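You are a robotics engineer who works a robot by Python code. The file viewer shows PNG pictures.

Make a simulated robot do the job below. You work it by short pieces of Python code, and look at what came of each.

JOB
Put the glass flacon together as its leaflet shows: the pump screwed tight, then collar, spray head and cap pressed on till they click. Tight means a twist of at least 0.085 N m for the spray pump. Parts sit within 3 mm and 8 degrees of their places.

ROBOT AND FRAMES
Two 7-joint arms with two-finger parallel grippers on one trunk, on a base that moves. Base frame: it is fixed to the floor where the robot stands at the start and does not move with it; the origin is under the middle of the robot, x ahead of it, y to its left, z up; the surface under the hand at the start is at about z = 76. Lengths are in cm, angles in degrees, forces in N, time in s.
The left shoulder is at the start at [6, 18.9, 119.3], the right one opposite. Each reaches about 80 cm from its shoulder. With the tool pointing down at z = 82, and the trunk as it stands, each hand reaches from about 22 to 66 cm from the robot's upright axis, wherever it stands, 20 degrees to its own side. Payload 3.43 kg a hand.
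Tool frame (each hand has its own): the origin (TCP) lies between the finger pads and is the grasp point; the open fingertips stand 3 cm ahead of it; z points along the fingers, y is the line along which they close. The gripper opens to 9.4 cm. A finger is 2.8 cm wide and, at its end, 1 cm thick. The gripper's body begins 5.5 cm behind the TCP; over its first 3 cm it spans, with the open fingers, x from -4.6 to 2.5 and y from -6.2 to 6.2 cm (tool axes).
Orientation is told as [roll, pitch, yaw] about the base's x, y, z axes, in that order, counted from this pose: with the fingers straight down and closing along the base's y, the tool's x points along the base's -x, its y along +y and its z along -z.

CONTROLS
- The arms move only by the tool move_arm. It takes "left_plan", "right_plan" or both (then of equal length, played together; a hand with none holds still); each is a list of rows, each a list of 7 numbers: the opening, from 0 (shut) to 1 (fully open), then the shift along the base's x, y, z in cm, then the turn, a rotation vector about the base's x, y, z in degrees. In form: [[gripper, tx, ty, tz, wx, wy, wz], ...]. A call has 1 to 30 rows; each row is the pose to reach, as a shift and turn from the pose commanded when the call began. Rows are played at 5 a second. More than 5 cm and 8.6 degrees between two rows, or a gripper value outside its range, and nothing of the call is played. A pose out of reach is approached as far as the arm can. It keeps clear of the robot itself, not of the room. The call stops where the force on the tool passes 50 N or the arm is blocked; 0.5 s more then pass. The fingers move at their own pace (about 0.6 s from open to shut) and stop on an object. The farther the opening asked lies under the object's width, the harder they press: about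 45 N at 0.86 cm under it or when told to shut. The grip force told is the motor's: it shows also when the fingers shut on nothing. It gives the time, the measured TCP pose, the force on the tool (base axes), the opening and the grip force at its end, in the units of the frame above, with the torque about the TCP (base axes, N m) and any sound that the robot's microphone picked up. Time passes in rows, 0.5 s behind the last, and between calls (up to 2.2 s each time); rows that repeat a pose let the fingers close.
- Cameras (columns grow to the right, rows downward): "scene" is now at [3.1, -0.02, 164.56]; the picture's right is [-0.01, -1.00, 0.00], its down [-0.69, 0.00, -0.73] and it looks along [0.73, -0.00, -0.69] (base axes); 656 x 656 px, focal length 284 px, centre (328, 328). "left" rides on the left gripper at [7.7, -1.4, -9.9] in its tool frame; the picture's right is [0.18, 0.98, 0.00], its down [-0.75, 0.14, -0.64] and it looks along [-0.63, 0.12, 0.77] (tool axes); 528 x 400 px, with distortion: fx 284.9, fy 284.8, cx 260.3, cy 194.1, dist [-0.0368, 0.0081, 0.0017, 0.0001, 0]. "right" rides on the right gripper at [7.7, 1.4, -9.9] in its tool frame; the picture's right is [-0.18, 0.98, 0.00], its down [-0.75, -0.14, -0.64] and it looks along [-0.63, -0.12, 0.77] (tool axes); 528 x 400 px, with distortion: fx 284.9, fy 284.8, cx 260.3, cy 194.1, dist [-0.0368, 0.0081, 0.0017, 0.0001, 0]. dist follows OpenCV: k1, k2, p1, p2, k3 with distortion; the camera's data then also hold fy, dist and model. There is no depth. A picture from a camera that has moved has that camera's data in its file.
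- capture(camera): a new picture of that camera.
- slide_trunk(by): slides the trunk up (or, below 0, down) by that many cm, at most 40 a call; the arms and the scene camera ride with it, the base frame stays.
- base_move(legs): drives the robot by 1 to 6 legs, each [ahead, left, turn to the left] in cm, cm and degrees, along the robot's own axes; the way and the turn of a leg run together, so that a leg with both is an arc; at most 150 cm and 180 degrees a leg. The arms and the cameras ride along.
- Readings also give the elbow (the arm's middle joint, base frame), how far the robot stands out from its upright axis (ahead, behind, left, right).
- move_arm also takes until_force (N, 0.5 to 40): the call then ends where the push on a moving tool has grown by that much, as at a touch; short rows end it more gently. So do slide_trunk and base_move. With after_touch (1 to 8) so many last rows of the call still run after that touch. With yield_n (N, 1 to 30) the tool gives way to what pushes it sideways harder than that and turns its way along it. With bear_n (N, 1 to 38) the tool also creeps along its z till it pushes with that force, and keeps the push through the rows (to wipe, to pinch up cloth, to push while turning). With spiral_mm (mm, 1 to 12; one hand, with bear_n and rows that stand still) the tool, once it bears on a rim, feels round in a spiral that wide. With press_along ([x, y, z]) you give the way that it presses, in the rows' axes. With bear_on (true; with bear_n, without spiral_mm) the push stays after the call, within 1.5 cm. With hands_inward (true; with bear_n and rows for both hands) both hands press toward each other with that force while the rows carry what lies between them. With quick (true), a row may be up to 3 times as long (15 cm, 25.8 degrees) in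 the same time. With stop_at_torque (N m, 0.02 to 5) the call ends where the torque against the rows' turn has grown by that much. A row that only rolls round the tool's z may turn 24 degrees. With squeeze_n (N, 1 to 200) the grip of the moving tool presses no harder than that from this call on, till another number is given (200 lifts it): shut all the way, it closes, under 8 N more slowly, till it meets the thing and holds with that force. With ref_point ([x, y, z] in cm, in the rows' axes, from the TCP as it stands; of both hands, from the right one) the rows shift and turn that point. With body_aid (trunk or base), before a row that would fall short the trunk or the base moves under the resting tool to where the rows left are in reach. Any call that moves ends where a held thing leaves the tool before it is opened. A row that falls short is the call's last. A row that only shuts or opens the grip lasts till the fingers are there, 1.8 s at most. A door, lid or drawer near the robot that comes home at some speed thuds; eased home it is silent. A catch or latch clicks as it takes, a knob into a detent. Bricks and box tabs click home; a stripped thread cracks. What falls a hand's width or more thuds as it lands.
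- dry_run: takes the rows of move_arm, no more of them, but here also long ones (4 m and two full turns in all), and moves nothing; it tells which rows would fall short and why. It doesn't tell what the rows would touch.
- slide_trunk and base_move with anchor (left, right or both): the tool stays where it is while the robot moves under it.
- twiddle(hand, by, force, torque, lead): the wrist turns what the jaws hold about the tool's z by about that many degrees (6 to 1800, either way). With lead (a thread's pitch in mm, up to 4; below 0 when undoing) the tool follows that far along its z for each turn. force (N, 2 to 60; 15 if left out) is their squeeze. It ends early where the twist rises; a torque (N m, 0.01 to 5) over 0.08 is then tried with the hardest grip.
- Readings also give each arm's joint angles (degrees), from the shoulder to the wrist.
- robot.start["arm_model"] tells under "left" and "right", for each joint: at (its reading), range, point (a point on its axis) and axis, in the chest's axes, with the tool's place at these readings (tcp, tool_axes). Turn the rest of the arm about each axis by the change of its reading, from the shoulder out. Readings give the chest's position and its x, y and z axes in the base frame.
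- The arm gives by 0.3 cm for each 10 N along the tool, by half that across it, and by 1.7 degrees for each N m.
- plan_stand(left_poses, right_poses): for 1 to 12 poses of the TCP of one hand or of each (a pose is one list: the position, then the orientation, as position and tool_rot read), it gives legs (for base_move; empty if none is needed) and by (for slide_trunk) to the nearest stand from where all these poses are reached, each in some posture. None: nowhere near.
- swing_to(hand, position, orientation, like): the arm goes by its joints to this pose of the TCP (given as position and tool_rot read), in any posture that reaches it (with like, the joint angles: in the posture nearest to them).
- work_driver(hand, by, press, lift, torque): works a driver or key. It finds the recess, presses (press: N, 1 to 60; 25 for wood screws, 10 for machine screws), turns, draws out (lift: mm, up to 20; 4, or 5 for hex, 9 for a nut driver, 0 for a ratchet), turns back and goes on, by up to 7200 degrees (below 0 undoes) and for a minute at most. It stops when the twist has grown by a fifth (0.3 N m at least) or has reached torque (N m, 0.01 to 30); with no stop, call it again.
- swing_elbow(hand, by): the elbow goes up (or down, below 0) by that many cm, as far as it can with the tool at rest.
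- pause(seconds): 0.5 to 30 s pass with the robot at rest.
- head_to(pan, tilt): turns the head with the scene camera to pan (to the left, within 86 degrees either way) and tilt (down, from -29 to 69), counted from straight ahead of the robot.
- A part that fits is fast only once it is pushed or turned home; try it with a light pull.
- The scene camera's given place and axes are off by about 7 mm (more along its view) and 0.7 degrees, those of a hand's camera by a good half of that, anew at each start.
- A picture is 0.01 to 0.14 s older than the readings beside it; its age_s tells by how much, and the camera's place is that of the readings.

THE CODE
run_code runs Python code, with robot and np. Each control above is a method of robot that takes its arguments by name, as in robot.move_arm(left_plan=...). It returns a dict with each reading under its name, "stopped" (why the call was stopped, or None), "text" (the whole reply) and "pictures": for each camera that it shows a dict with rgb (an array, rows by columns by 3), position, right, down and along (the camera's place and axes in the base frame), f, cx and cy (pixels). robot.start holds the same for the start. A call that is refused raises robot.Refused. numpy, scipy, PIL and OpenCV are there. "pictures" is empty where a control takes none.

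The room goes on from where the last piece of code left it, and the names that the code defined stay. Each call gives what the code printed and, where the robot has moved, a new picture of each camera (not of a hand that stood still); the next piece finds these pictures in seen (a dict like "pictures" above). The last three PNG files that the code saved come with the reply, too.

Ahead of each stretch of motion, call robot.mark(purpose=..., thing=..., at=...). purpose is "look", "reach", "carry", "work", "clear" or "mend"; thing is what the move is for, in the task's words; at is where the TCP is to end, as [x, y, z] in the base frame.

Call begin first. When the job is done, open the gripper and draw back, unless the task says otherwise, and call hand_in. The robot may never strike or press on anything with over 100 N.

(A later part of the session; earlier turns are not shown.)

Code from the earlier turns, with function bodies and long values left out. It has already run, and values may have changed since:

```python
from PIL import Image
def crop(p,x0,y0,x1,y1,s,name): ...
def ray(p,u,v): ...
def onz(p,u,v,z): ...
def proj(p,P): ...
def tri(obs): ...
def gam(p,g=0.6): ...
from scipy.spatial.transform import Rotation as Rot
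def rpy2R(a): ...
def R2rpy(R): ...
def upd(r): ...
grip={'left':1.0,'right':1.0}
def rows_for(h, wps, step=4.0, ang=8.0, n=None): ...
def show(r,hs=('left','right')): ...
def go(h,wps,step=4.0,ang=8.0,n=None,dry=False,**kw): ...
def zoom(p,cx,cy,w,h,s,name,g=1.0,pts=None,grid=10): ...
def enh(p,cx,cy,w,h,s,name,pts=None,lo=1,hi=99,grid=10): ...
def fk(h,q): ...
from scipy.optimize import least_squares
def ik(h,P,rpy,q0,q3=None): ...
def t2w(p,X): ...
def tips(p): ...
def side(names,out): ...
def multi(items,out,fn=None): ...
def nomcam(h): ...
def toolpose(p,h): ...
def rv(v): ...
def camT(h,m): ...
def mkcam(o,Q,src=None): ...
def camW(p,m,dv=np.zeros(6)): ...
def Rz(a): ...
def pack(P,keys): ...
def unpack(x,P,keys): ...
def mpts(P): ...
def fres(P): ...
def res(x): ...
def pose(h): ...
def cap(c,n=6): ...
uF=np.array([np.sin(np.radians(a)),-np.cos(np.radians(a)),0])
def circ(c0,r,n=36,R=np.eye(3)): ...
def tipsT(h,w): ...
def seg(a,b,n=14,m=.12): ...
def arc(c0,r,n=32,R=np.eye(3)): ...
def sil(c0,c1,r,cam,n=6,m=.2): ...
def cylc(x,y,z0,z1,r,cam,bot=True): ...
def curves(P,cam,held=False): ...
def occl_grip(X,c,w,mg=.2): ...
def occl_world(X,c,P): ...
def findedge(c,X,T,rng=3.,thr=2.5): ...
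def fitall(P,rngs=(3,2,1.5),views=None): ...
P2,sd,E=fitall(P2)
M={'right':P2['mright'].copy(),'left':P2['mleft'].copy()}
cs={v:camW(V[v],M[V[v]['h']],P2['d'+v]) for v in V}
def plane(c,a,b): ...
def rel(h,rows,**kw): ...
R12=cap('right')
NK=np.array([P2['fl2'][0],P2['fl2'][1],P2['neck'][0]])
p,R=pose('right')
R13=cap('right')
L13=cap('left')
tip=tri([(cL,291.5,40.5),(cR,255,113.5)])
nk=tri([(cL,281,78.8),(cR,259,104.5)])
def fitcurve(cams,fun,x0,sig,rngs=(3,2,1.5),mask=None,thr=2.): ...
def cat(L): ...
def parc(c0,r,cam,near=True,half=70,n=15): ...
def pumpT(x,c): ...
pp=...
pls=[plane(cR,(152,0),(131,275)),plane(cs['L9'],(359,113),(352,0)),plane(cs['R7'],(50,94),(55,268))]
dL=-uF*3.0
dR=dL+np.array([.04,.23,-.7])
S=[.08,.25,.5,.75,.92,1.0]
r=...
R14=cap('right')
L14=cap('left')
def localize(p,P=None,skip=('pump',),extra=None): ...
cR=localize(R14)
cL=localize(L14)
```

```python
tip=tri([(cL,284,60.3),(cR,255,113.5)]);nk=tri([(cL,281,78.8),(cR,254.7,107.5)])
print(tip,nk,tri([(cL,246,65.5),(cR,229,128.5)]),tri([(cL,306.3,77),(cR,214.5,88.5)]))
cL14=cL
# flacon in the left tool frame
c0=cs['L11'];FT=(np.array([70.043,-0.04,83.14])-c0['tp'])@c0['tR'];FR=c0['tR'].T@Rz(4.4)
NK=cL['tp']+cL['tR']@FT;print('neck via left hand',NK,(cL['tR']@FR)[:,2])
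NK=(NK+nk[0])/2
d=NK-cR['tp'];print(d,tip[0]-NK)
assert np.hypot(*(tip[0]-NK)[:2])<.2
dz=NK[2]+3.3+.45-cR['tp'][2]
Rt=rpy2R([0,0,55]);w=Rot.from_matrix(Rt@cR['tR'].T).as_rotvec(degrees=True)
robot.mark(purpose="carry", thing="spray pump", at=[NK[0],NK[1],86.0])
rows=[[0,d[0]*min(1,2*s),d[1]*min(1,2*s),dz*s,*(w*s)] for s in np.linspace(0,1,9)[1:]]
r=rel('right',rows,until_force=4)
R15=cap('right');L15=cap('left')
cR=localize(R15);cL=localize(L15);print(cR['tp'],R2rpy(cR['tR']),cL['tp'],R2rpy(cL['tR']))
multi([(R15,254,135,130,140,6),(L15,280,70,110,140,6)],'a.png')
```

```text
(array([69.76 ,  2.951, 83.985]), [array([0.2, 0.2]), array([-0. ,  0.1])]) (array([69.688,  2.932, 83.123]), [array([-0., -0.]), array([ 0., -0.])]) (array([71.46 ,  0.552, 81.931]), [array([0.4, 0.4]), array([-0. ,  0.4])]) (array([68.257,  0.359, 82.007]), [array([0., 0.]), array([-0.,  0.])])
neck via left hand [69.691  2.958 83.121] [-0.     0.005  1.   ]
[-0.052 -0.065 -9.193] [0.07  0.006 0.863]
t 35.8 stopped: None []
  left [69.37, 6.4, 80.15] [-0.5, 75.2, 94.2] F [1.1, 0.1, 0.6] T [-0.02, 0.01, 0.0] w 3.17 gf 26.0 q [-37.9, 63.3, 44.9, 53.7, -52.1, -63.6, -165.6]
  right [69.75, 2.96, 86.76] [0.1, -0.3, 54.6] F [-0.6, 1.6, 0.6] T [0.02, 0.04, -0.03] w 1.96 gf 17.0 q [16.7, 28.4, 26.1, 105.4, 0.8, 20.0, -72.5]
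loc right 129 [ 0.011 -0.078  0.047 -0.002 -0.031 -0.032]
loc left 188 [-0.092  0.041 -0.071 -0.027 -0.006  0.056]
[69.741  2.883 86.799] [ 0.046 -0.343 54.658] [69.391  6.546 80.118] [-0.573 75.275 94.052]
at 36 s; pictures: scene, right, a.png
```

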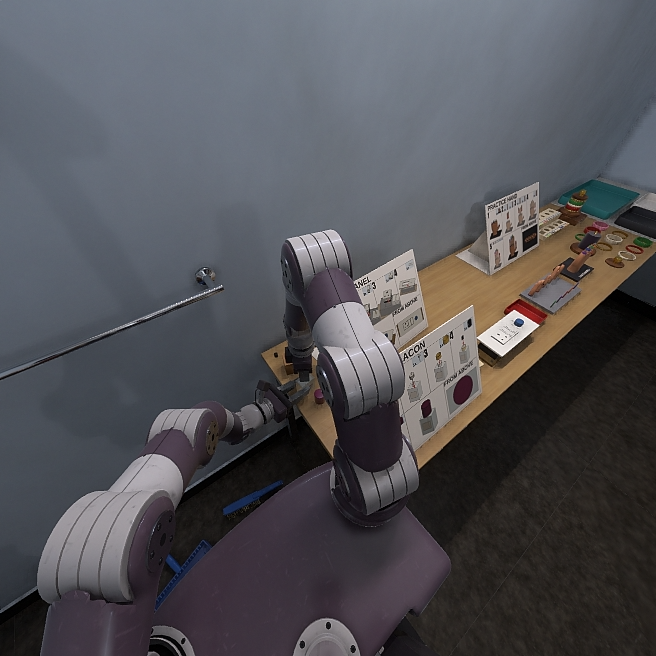

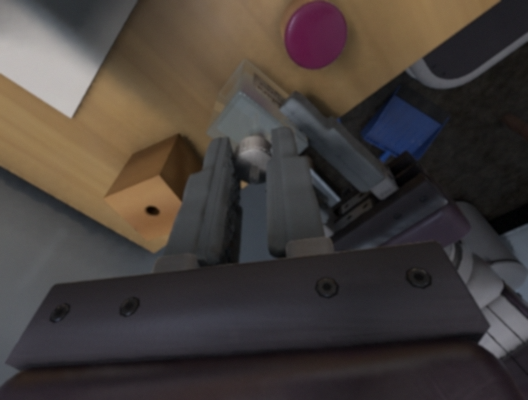

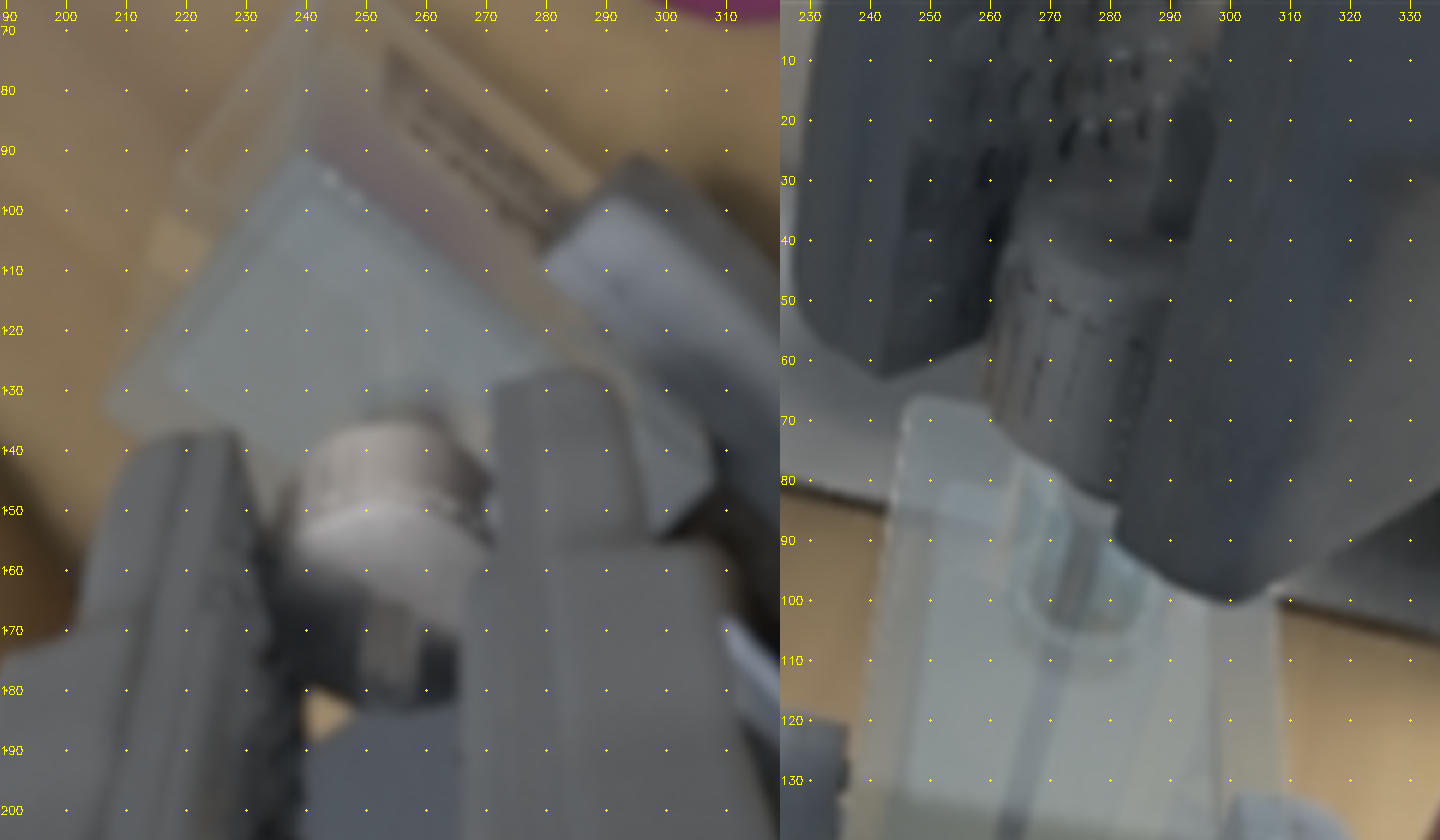

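```python
def fltop(x,c):
    o=mpts(dict(P2,fl=np.array([x[0],x[1],x[2],1.605,2.465,81.98])))
    return cat([seg(o[a],o[b],24,.06) for a,b in[('fb','fc'),('fc','fd'),('fd','fa'),('fa','fb')]])
NK=cL['tp']+cL['tR']@FT
x,pp,e=fitcurve([cR],fltop,[NK[0],NK[1],4.4],np.array([.3,.3,.5]),mask=lambda X,c:~occl_grip(X,c,1.96)&~occl_grip(X,c,0.),thr=1.5)
print(NK,x,e,len(pp[0]))
zoom(R15,254,135,130,140,6,'a.png',.75,pts=pp[0])
tgt=np.array([NK[0]*.6+x[0]*.4,NK[1]*.5+x[1]*.5]);pc=cR['tp']+cR['tR']@[.014,-.021,3.3];d=tgt-pc[:2];print(pc,d)
assert np.hypot(*d)<.2
w=Rot.from_matrix(rpy2R([0,0,54.7])@cR['tR'].T).as_rotvec(degrees=True)*.7
rows=[[0,d[0],d[1],-z,*w] for z in np.arange(.1,1.75,.15)]
r=rel('right',rows,until_force=3.5);print(r['text'][-300:])
print(pose('right')[0],R2rpy(pose('right')[1]))
R16=cap('right');L16=cap('left')
multi([(R16,254,135,130,140,6),(L16,280,70,110,140,6)],'b.png')
```

```text
[69.685  2.981 83.123] [69.731  2.973  3.605] 0.43584030520699946 40
[69.76   2.877 83.499] [-0.056  0.1  ]
t 38.2 stopped: stopped in row 10 (right hand): the force on the tool changed by as much as was asked; the commanded pose now lies on the row's line, as far along as the tool got []
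  left [69.37, 6.4, 80.15] [-0.7, 75.1, 94.2] F [0.1, 0.4, 0.3] T [0.03, 0.05, 0.01] w 3.17 gf 26.2 q [-37.9, 63.3, 44.9, 53.8, -52.1, -63.5, -165.6]
  right [69.64, 3.12, 85.75] [-0.2, 0.2, 54.5] F [0.4, 1.1, 0.3] T [0.07, 0.02, 0.0] w 1.96 gf 17.1 q [16.2, 29.6, 26.9, 105.0, -1.0, 18.3, -70.3]
[30.47, 32.06, 111.27]
chest axes: [[1.0, -0.0077, -0.0016], [0.0077, 1.0, 0.0012], [0.0016, -0.0012, 1.0]]
head pan, tilt: [-40.1, 48.1]
stopped in row 10 (right hand): the force on the tool changed by as much as was asked; the commanded pose now lies on the row's line, as far along as the tool got
[69.625  3.092 85.722] [-0.183  0.159 54.54 ]
at 38 s; pictures: scene, right, a.png, b.png
```

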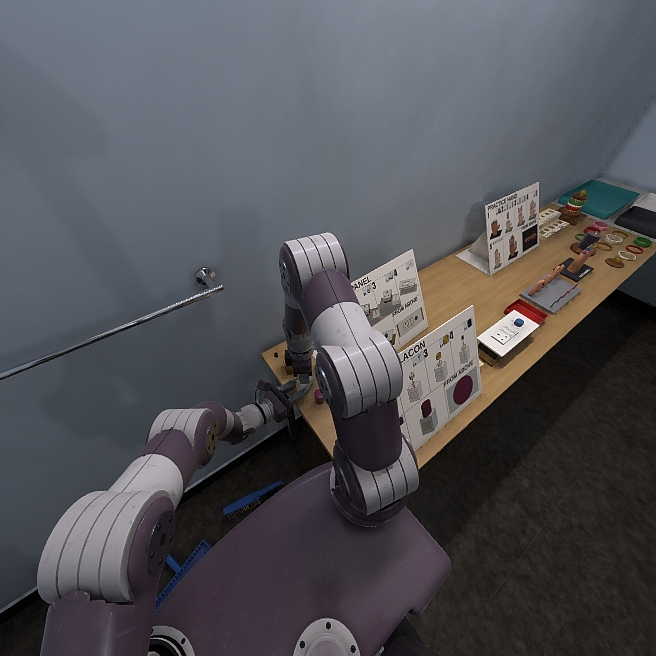

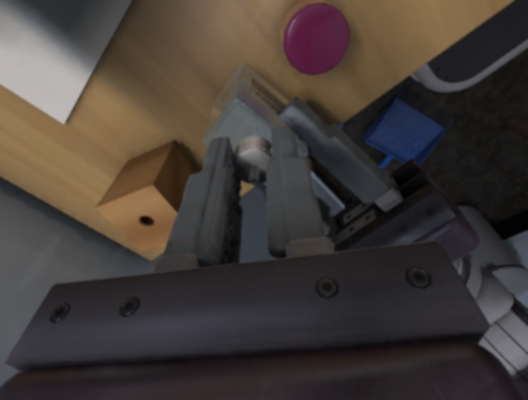

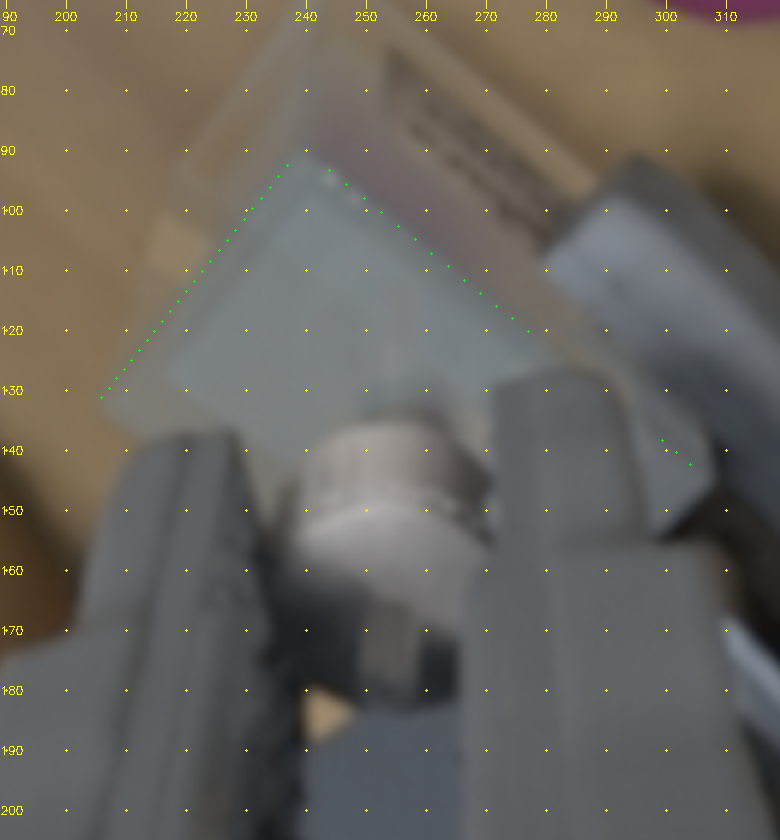

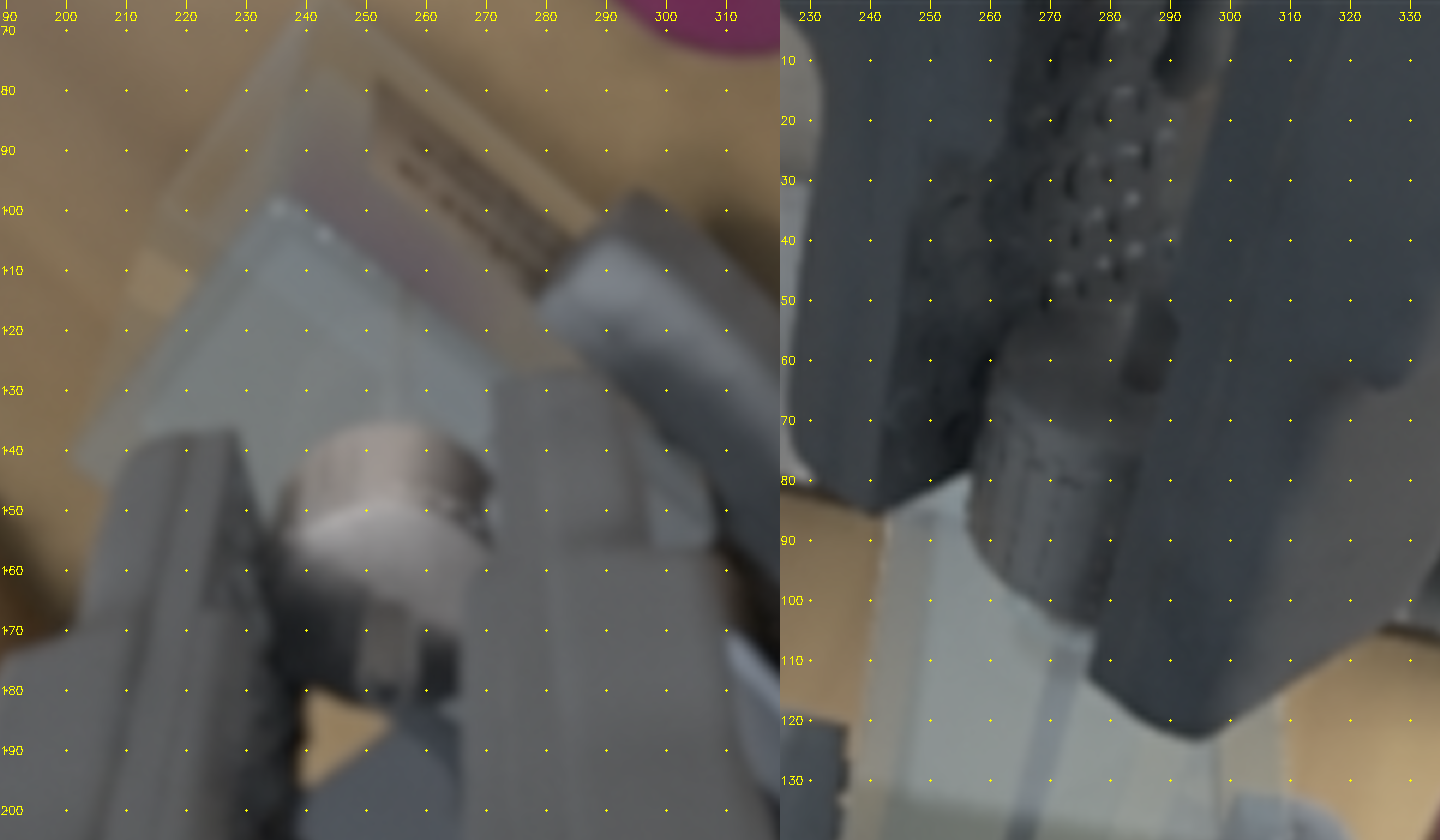

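```python
p,R=pose('right')
robot.mark(purpose="work", thing="spray pump", at=[p[0],p[1],85.4])
rows=[[0,0,0,0,0,0,-a] for a in [5,13]+list(np.arange(24,229,12))+[236]]
print(robot.dry_run(right_plan=[[float(x) for x in q] for q in rows])['text'])
r=rel('right',rows,bear_n=4,stop_at_torque=0.08);print(r['text'][-400:])
print(pose('right')[0],R2rpy(pose('right')[1]))
R17=cap('right');L17=cap('left')
multi([(R17,254,135,130,140,6),(L17,280,90,110,140,6)],'b.png')
```

```text
every row is in reach
t 42.9 stopped: None []
  left [69.34, 6.59, 80.16] [-0.4, 75.2, 94.4] F [1.2, 1.8, -1.0] T [0.03, 0.03, 0.07] w 3.17 gf 25.9 q [-37.8, 63.2, 45.0, 53.8, -52.1, -63.5, -165.6]
  right [69.6, 3.16, 85.68] [-0.2, 0.1, 178.9] F [-1.8, -2.0, 3.9] T [-0.11, 0.06, -0.01] w 1.97 gf 17.0 q [16.6, 28.6, 29.2, 103.5, 0.7, 18.6, 163.5]
 103.5, 0.7, 18.6, 163.5]
right_elbow: [58.15, 6.72, 131.06]
right joints allow a turn about the tool's z of: [0.0, -330.0]
trunk travel left (down, up): [-68.5, 30.5]
robot x, y, heading: [30.37, 32.22, -0.0]
stands out: [50.0, 26.2, 28.0, 33.7]
chest position: [30.43, 32.09, 111.28]
chest axes: [[1.0, -0.0078, -0.0014], [0.0078, 1.0, 0.0012], [0.0013, -0.0012, 1.0]]
head pan, tilt: [-40.1, 48.1]
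[69.496  3.04  85.62 ] [ -0.19    0.024 178.898]
at 43 s; pictures: scene, right, b.png
```

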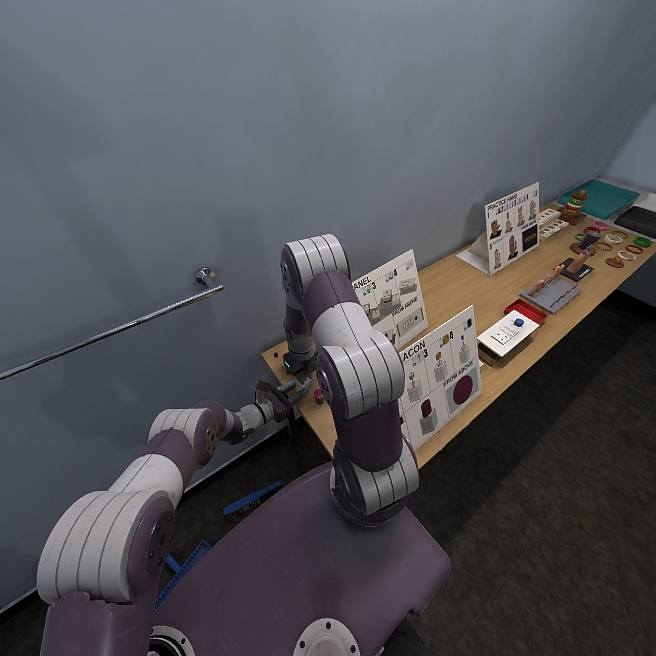

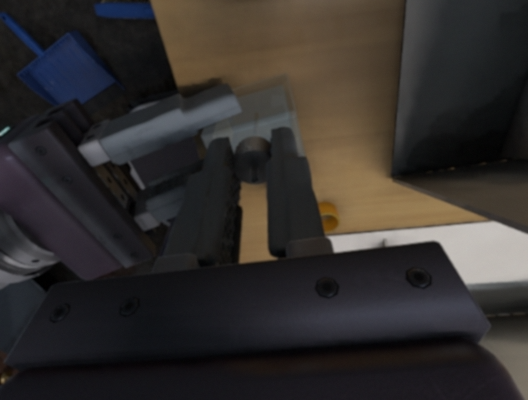

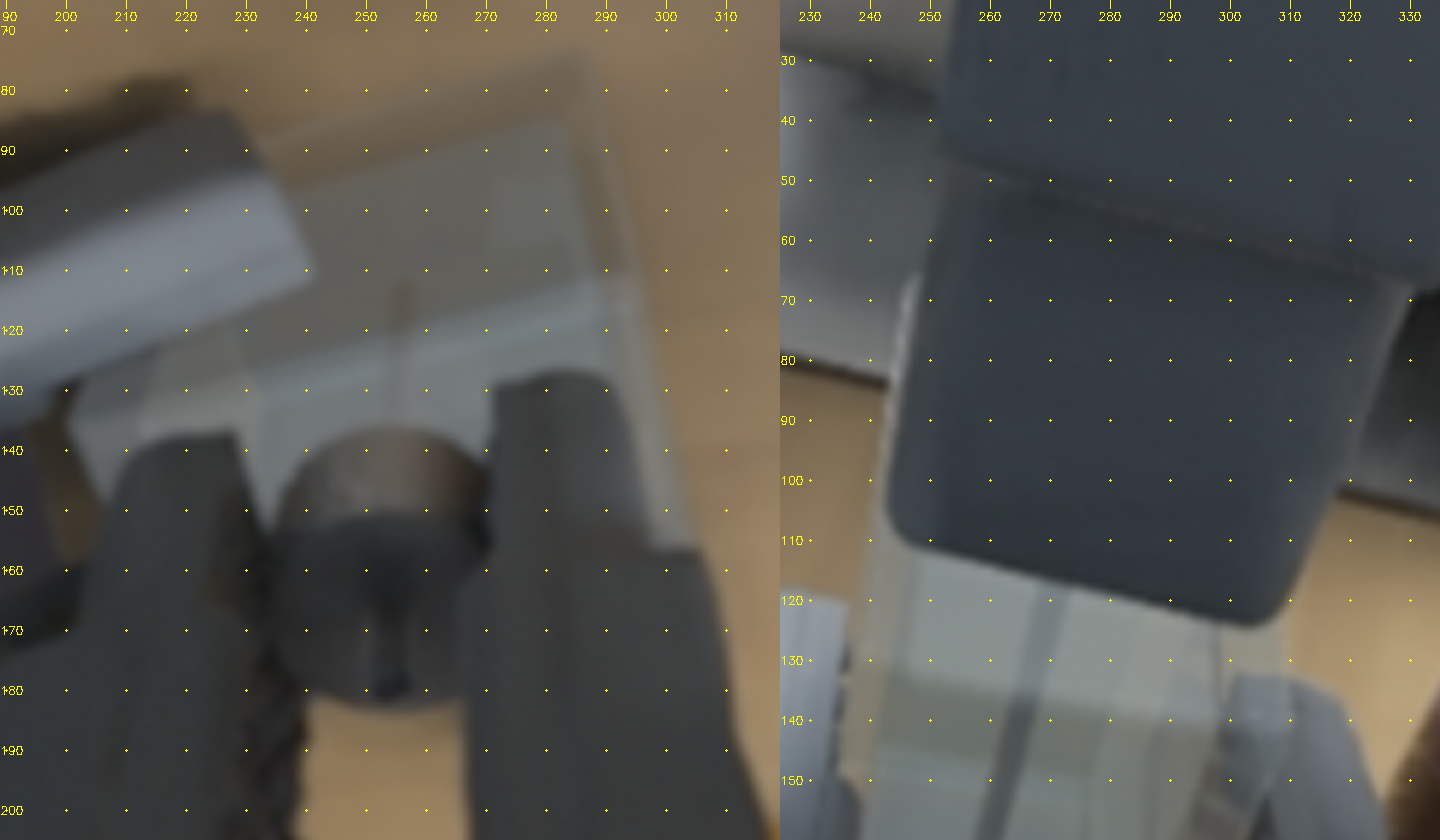

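```python
for a,b in((R16,L16),(R17,L17)):
    cR=localize(a);cL=localize(b);NK=cL['tp']+cL['tR']@FT
    x,pp,e=fitcurve([cR],fltop,[NK[0],NK[1],4.4],np.array([.3,.3,.5]),mask=lambda X,c:~occl_grip(X,c,1.96)&~occl_grip(X,c,0.),thr=1.5)
    xp,_,e2=fitcurve([mkcam(*camT('right',M['right']),a)],pumpT,[0,0,1.95],np.array([.3,.3,.02]))
    print(cR['tp'],R2rpy(cR['tR']),'neck',NK,'seen by right',x,'pump in hand',xp)
Image.fromarray(L17['rgb']).resize((1056,800)).save('a.png')
```

```text
loc right 127 [ 0.075 -0.06   0.04  -0.017 -0.156 -0.025]
loc left 190 [-0.062  0.064 -0.009 -0.04   0.067  0.083]
[69.697  3.026 85.755] [-0.314  0.068 54.528] neck [69.682  2.985 83.119] seen by right [69.738  2.986  3.887] pump in hand [ 0.033 -0.038  1.955]
loc right 26 [ 0.011  0.117 -0.135  0.015 -0.012 -0.013]
loc left 188 [-0.045 -0.065 -0.119 -0.025  0.026  0.035]
[69.481  3.127 85.47 ] [ -0.202   0.01  178.884] neck [69.703  3.056 83.116] seen by right [69.787  3.157  2.526] pump in hand [ 0.016 -0.051  1.957]
at 43 s; pictures: a.png
```

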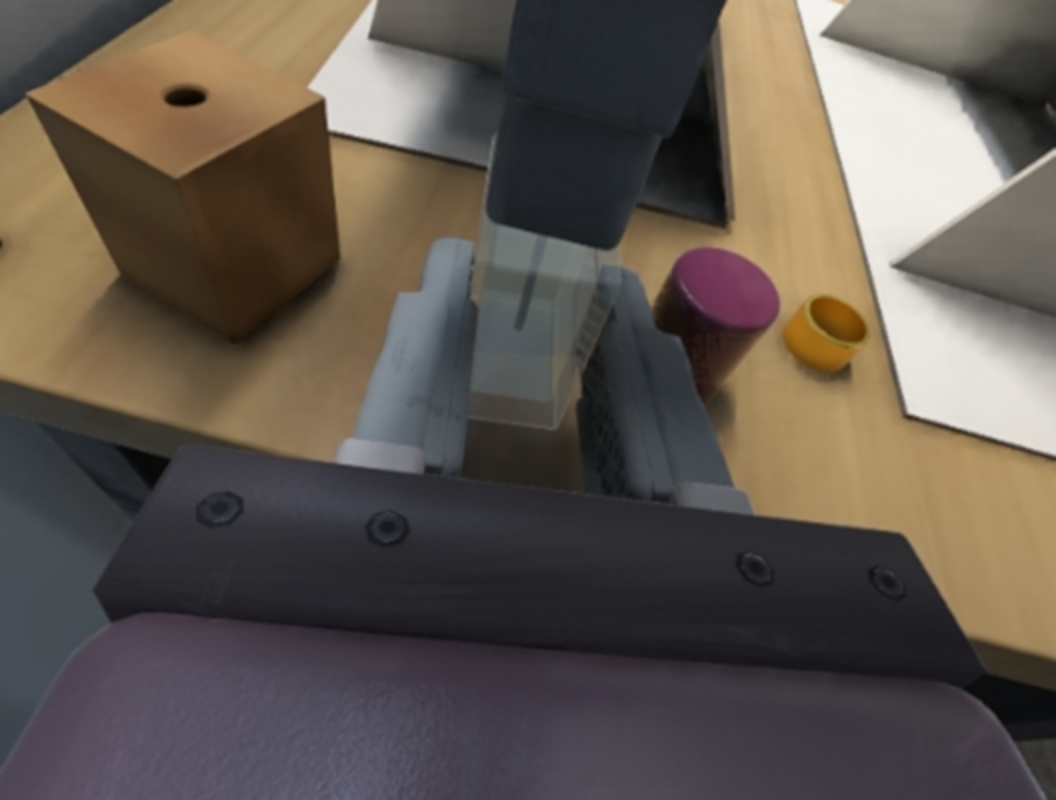

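```python
cT=mkcam(*camT('left',M['left']))
ax=lambda zs:proj(cT,[FT+FR@[0,0,z-83.14] for z in zs])
print(ax([78.5,78,77.5,77]))
multi([(p,262,150,30,50,14,ax([78.5,78,77.5,77])) for p in(L15,L16,L17)],'a.png','enh')
def fingerc(x,c,R,w=1.96):
    t=np.array(x[:3]);W=w/2+.055+.97
    f=lambda a:t+R@np.array(a)
    return cat([seg(f([1.3,-W,1]),f([1.3,-W,2.7]),8),seg(f([-1.3,-W,1]),f([-1.3,-W,2.7]),8)])
x,pp,e=fitcurve([cL],lambda x,c:fingerc(x,c,cR['tR']),[69.6,3.08,85.6],np.array([.3,.02,.02]),rngs=(5,4,3));print(x,e)
zoom(L17,280,90,110,100,8,'b.png',.7,pts=pp[0])
```

```text
[[261.706 150.827]
 [260.148 156.666]
 [258.663 162.233]
 [257.247 167.544]]
[69.506  3.072 85.6  ] 0.7122650987581376
at 43 s; pictures: a.png, b.png
```

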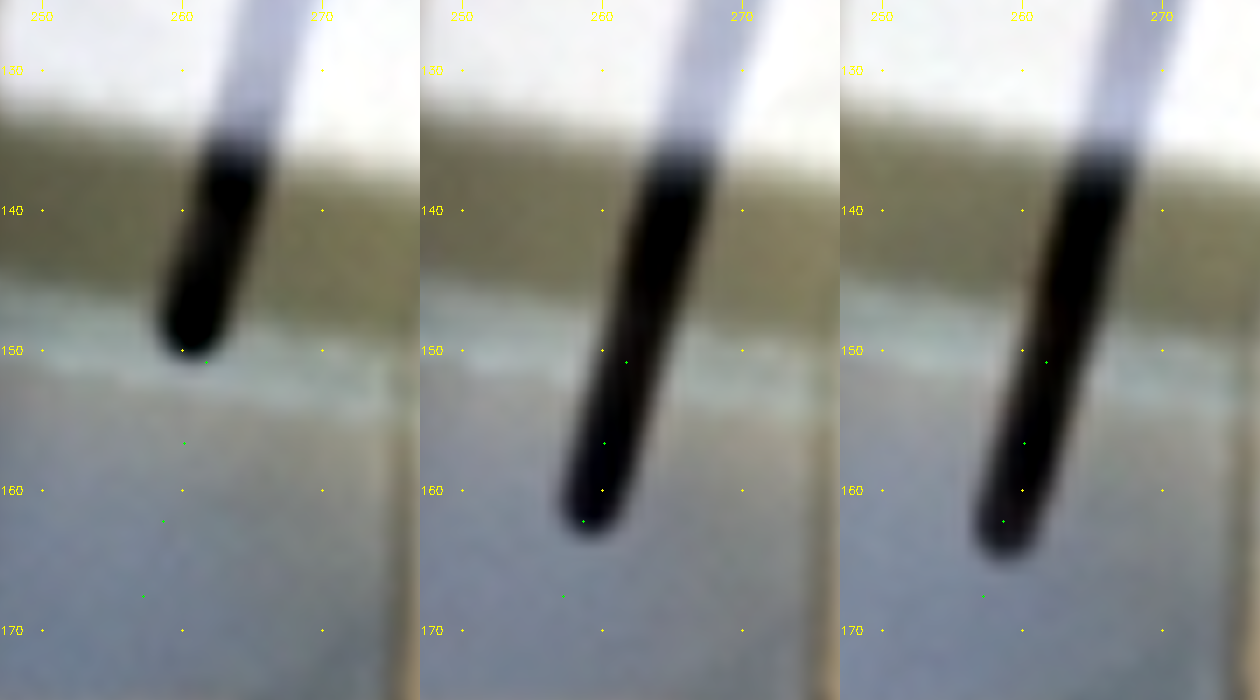

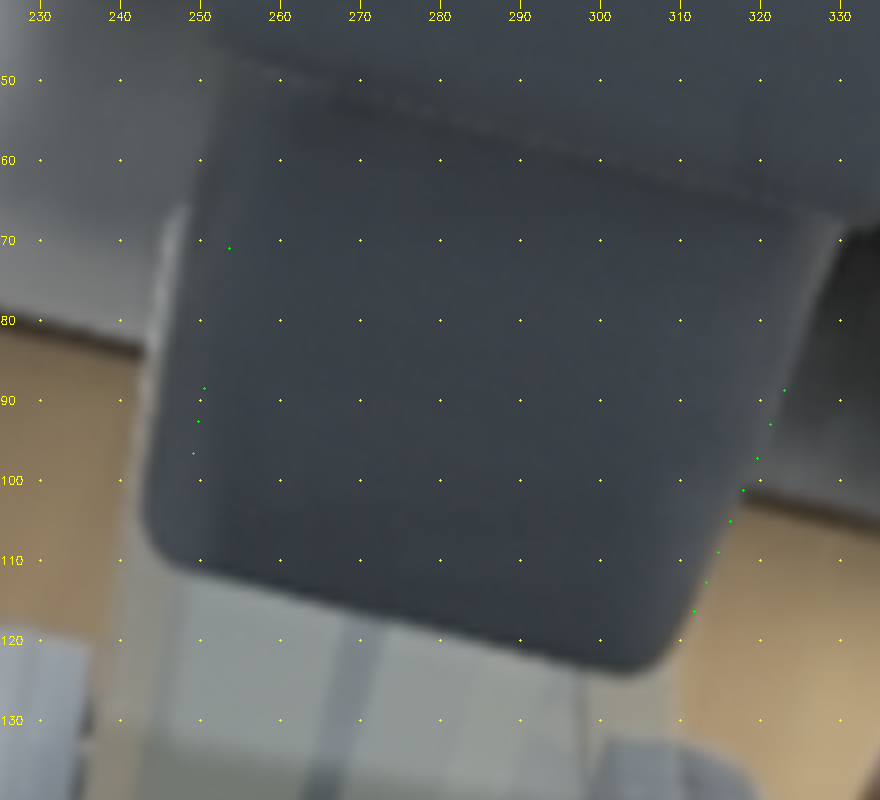

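```python
robot.mark(purpose="work", thing="spray pump", at=[69.68,3.03,85.4])
g=2.9/9.4
rows=[[g,0,0,.1,0,0,0]]*2+[[g,.05,-.07,.15,0,0,4]]+[[g,.05,-.07,.15,0,0,a] for a in (18,38,58,78,98,112,116)]
r=rel('right',rows)
R18=cap('right');L18=cap('left');cR=localize(R18);cL=localize(L18);NK=cL['tp']+cL['tR']@FT
xp,pp,e2=fitcurve([mkcam(*camT('right',M['right']),R18)],pumpT,[0,0,1.97],np.array([.3,.3,.02]))
print(cR['tp'],R2rpy(cR['tR']),NK,xp,e2)
multi([(R18,254,145,110,110,6,pp[0]),(L18,275,110,110,150,6)],'a.png')
```

```text
t 45.3 stopped: None []
  left [69.45, 6.37, 80.22] [-0.5, 75.2, 94.1] F [0.2, -0.7, 0.3] T [0.01, 0.0, -0.03] w 3.17 gf 25.9 q [-37.9, 63.3, 44.9, 53.7, -52.1, -63.5, -165.6]
  right [69.76, 2.94, 85.67] [-0.2, 0.4, -65.0] F [1.2, -0.6, -0.5] T [0.03, -0.03, -0.01] w 2.96 gf 0.2 q [16.6, 28.5, 29.8, 102.3, 0.4, 19.8, 47.7]
loc right 258 [ 0.073 -0.04  -0.132 -0.045  0.103 -0.032]
loc left 188 [ 0.006  0.075 -0.129  0.014  0.006  0.031]
[69.793  3.031 85.635] [ -0.28    0.432 -65.095] [69.69   2.96  83.117] [-0.064 -0.13   1.971] 0.4876001646927363
at 45 s; pictures: scene, right, a.png
```

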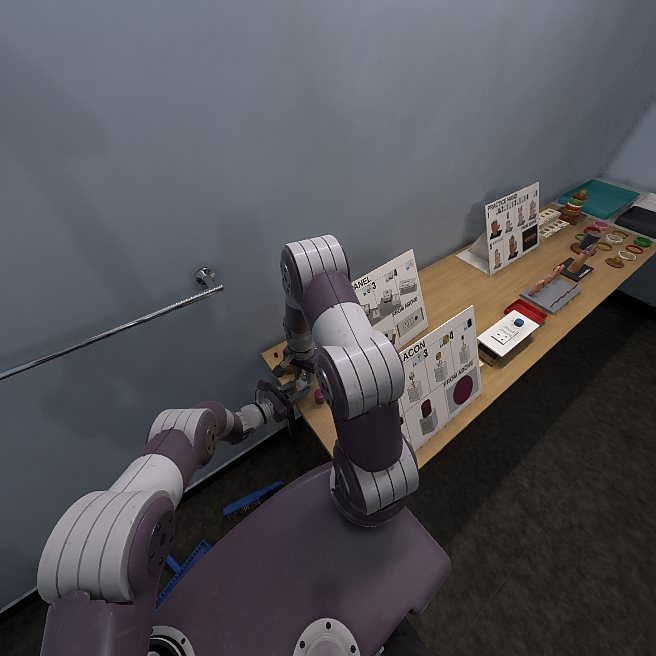

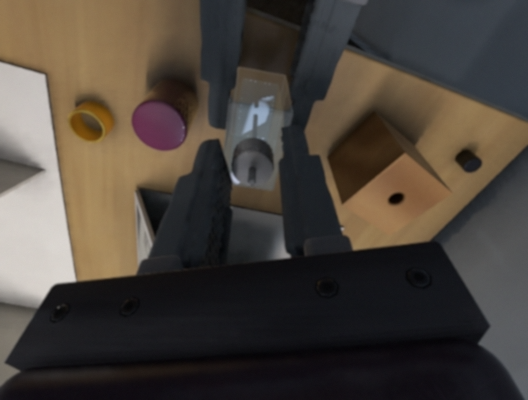

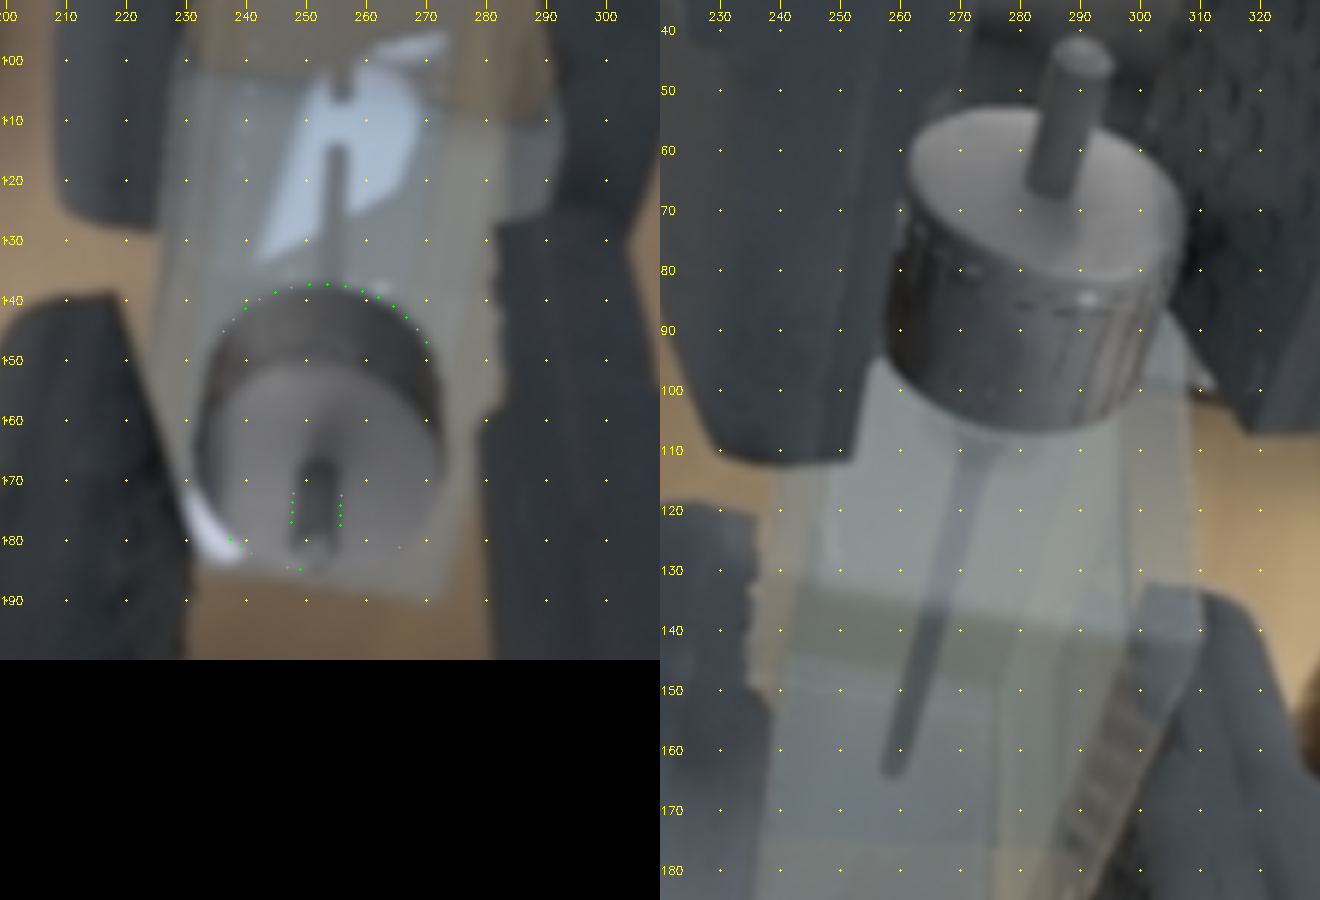

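```python
w=Rot.from_matrix(rpy2R([0,0,-65])@cR['tR'].T).as_rotvec(degrees=True)*.6
r=rel('right',[[0,-.06,-.06,0,*w]],squeeze_n=12)
r=upd(robot.twiddle(hand='right',by=450,force=12,torque=0.12,lead=2.4));show(r);print(r['text'][-700:])
grip['right']=r['right_gripper_width']/9.4
R19=cap('right');L19=cap('left');cR=localize(R19);cL=localize(L19);NK=cL['tp']+cL['tR']@FT
print(cR['tp'],R2rpy(cR['tR']),NK)
multi([(R19,254,145,110,110,6),(L19,275,110,110,150,6)],'a.png')
multi([(p,262,150,30,50,14,ax([78.5,78,77.5,77])) for p in(L16,L18,L19)],'b.png','enh')
```

```text
t 46.1 stopped: None []
  left [69.47, 6.38, 80.22] [-0.2, 75.3, 94.6] F [0.6, -0.4, 1.3] T [0.01, 0.02, 0.05] w 3.17 gf 26.3 q [-37.9, 63.3, 44.9, 53.8, -52.1, -63.5, -165.5]
  right [69.75, 2.99, 85.66] [0.0, -0.1, -65.0] F [-0.3, 0.8, -0.6] T [0.03, -0.02, -0.01] w 1.98 gf 10.5 q [16.5, 28.2, 30.1, 102.7, -0.1, 19.0, 48.1]
t 63.4 stopped: None []
  left [69.45, 6.38, 80.22] [-0.4, 75.2, 94.2] F [-0.4, -1.1, 1.0] T [0.03, 0.01, 0.0] w 3.17 gf 26.5 q [-37.9, 63.3, 44.9, 53.8, -52.1, -63.5, -165.6]
  right [69.71, 3.0, 85.26] [0.2, -0.1, -155.7] F [0.3, -0.2, 0.6] T [0.02, 0.01, -0.01] w 3.16 gf 0.1 q [16.4, 26.4, 34.1, 99.8, -0.8, 19.5, 139.6]
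 53.8, -52.1, -63.5, -165.6]
left_elbow: [58.56, 33.35, 110.19]
right_position: [69.71, 3.0, 85.26]
right_tool_rot: [0.2, -0.1, -155.7]
right_contact_force: [0.3, -0.2, 0.6]
right_mean force: [0.25, 0.09, 0.08]
right_torque: [0.02, 0.01, -0.01]
right_gripper_width: 3.16
right_grip_force: 0.1
right_joint angles: [16.4, 26.4, 34.1, 99.8, -0.8, 19.5, 139.6]
right_elbow: [57.8, 6.69, 130.44]
trunk travel left (down, up): [-68.5, 30.5]
robot x, y, heading: [30.37, 32.22, -0.0]
stands out: [49.8, 26.2, 27.9, 34.3]
chest position: [30.47, 32.07, 111.28]
chest axes: [[1.0, -0.0078, -0.0017], [0.0078, 1.0, 0.0013], [0.0017, -0.0013, 1.0]]
head pan, tilt: [-40.1, 48.1]
fingers rolled: 450.0
strokes: 4
loc right 96 [ 0.102 -0.017 -0.148  0.022  0.522 -0.557]
loc left 193 [ 0.007  0.07  -0.129  0.015 -0.004  0.038]
[69.803  2.991 85.276] [  -0.041   -0.68  -156.081] [69.692  2.966 83.115]
at 63 s; pictures: scene, right, a.png, b.png
```

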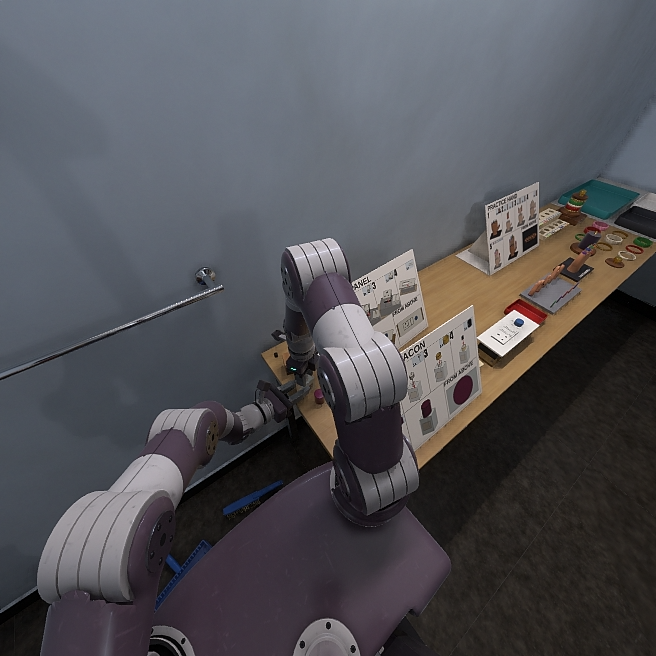

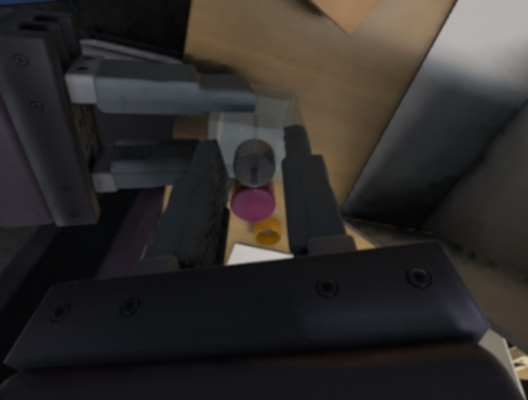

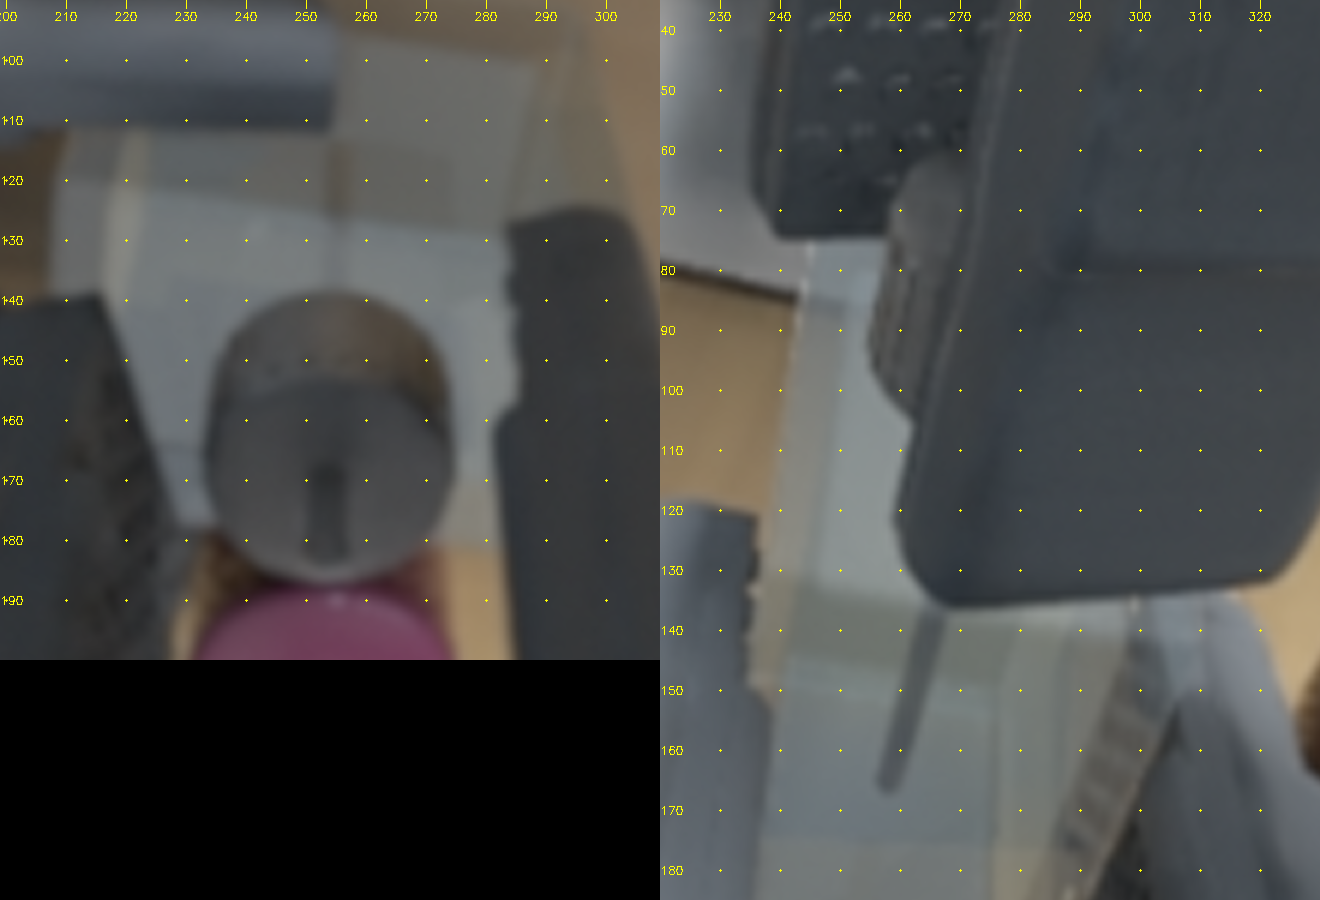

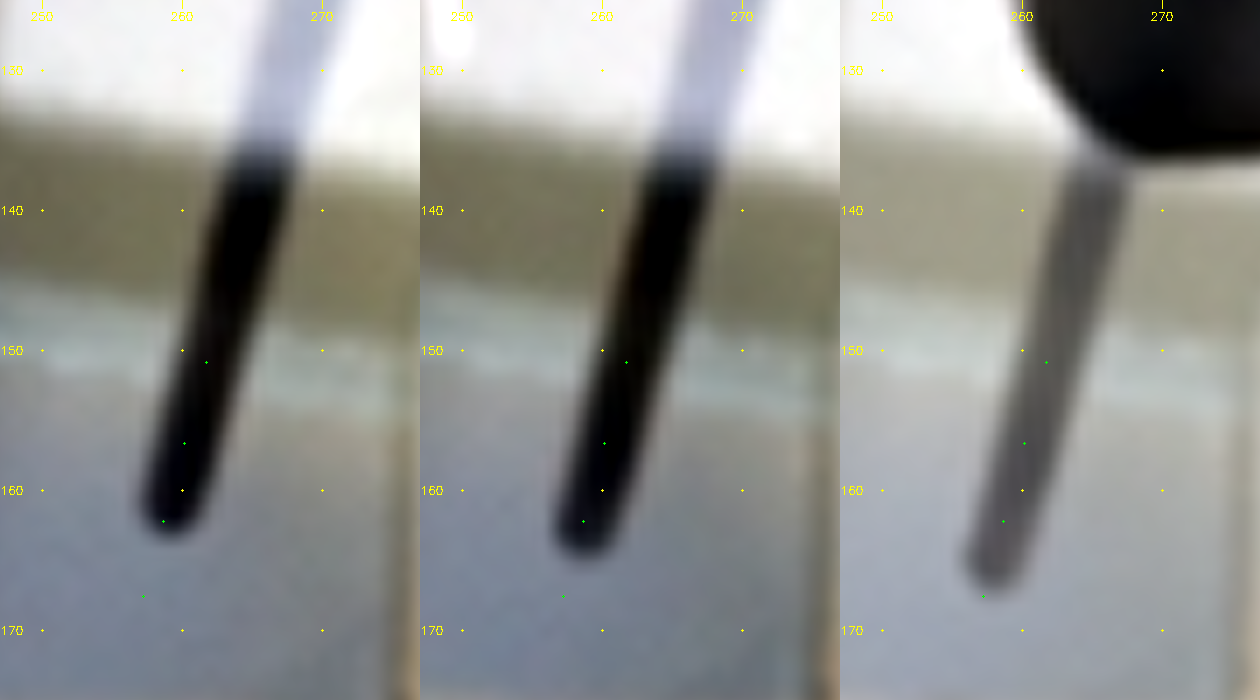

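```python
print({k:v for k,v in r.items() if not k.startswith(('left_','right_')) and k not in('text','pictures')})
g=grip['right']
robot.mark(purpose="work", thing="spray pump", at=[69.68,3.0,85.3])
r=rel('right',[[g,-.03,-.02,.1,0,0,a] for a in (4,20,42,64,82,90)])
r=upd(robot.twiddle(hand='right',by=240,force=20,torque=0.12,lead=2.0));show(r)
print({k:v for k,v in r.items() if not k.startswith(('left_','right_')) and k not in('text','pictures')});print(r['text'][-300:])
grip['right']=r['right_gripper_width']/9.4
R20=cap('right');L20=cap('left');cR=localize(R20);cL=localize(L20);NK=cL['tp']+cL['tR']@FT
print(cR['tp'],R2rpy(cR['tR']),NK)
multi([(R20,254,145,110,110,6),(L20,275,110,110,150,6)],'a.png')
multi([(p,262,155,30,30,14,ax([78.5,78,77.5,77])) for p in(L18,L19,L20)],'b.png','enh')
```

```text
{'stopped': None, 'time': 63.4, 'trunk travel left (down, up)': [-68.5, 30.5], 'robot x, y, heading': [30.37, 32.22, -0.0], 'stands out': [49.8, 26.2, 27.9, 34.3], 'chest position': [30.47, 32.07, 111.28], 'chest axes': [[1.0, -0.0078, -0.0017], [0.0078, 1.0, 0.0013], [0.0017, -0.0013, 1.0]], 'head pan, tilt': [-40.1, 48.1], 'fingers rolled': 450.0, 'strokes': 4}
t 65.0 stopped: None []
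  left [69.45, 6.38, 80.22] [-0.5, 75.2, 94.2] F [-0.4, -0.3, -0.2] T [-0.01, 0.05, -0.02] w 3.17 gf 26.6 q [-37.9, 63.3, 44.9, 53.7, -52.1, -63.5, -165.6]
  right [69.78, 3.01, 85.47] [0.3, 0.3, -65.1] F [0.0, -0.2, 0.6] T [0.01, 0.0, 0.0] w 3.16 gf 0.0 q [16.7, 26.2, 34.3, 99.7, 1.2, 19.6, 46.8]
t 73.0 stopped: the twist at the wrist rose to the torque asked for []
  left [69.44, 6.37, 80.21] [-0.4, 75.2, 94.2] F [-0.1, 0.3, -0.1] T [0.02, 0.02, 0.03] w 3.17 gf 26.0 q [-37.9, 63.3, 44.9, 53.7, -52.1, -63.5, -165.6]
  right [69.7, 2.86, 85.42] [0.3, 0.2, -36.5] F [0.1, -0.3, 0.6] T [-0.02, -0.02, 0.0] w 3.13 gf 0.0 q [16.9, 26.2, 34.6, 99.5, 1.3, 19.7, 18.0]
{'stopped': 'the twist at the wrist rose to the torque asked for', 'time': 73.0, 'trunk travel left (down, up)': [-68.5, 30.5], 'robot x, y, heading': [30.37, 32.22, -0.0], 'stands out': [44.6, 26.2, 27.9, 34.4], 'chest position': [30.47, 32.07, 111.28], 'chest axes': [[1.0, -0.0078, -0.0017], [0.0078, 1.0, 0.0013], [0.0017, -0.0013, 1.0]], 'head pan, tilt': [-40.1, 48.1], 'fingers rolled': 27.0, 'strokes': 2}
37, 32.22, -0.0]
stands out: [44.6, 26.2, 27.9, 34.4]
chest position: [30.47, 32.07, 111.28]
chest axes: [[1.0, -0.0078, -0.0017], [0.0078, 1.0, 0.0013], [0.0017, -0.0013, 1.0]]
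head pan, tilt: [-40.1, 48.1]
fingers rolled: 27.0
strokes: 2
stopped: the twist at the wrist rose to the torque asked for
loc right 149 [ 0.036 -0.063 -0.024 -0.014  0.104 -0.144]
loc left 191 [ 0.003  0.067 -0.131  0.017 -0.002  0.04 ]
[69.592  3.016 85.4  ] [  0.375   0.26  -36.675] [69.685  2.962 83.114]
at 73 s; pictures: scene, right, a.png, b.png
```

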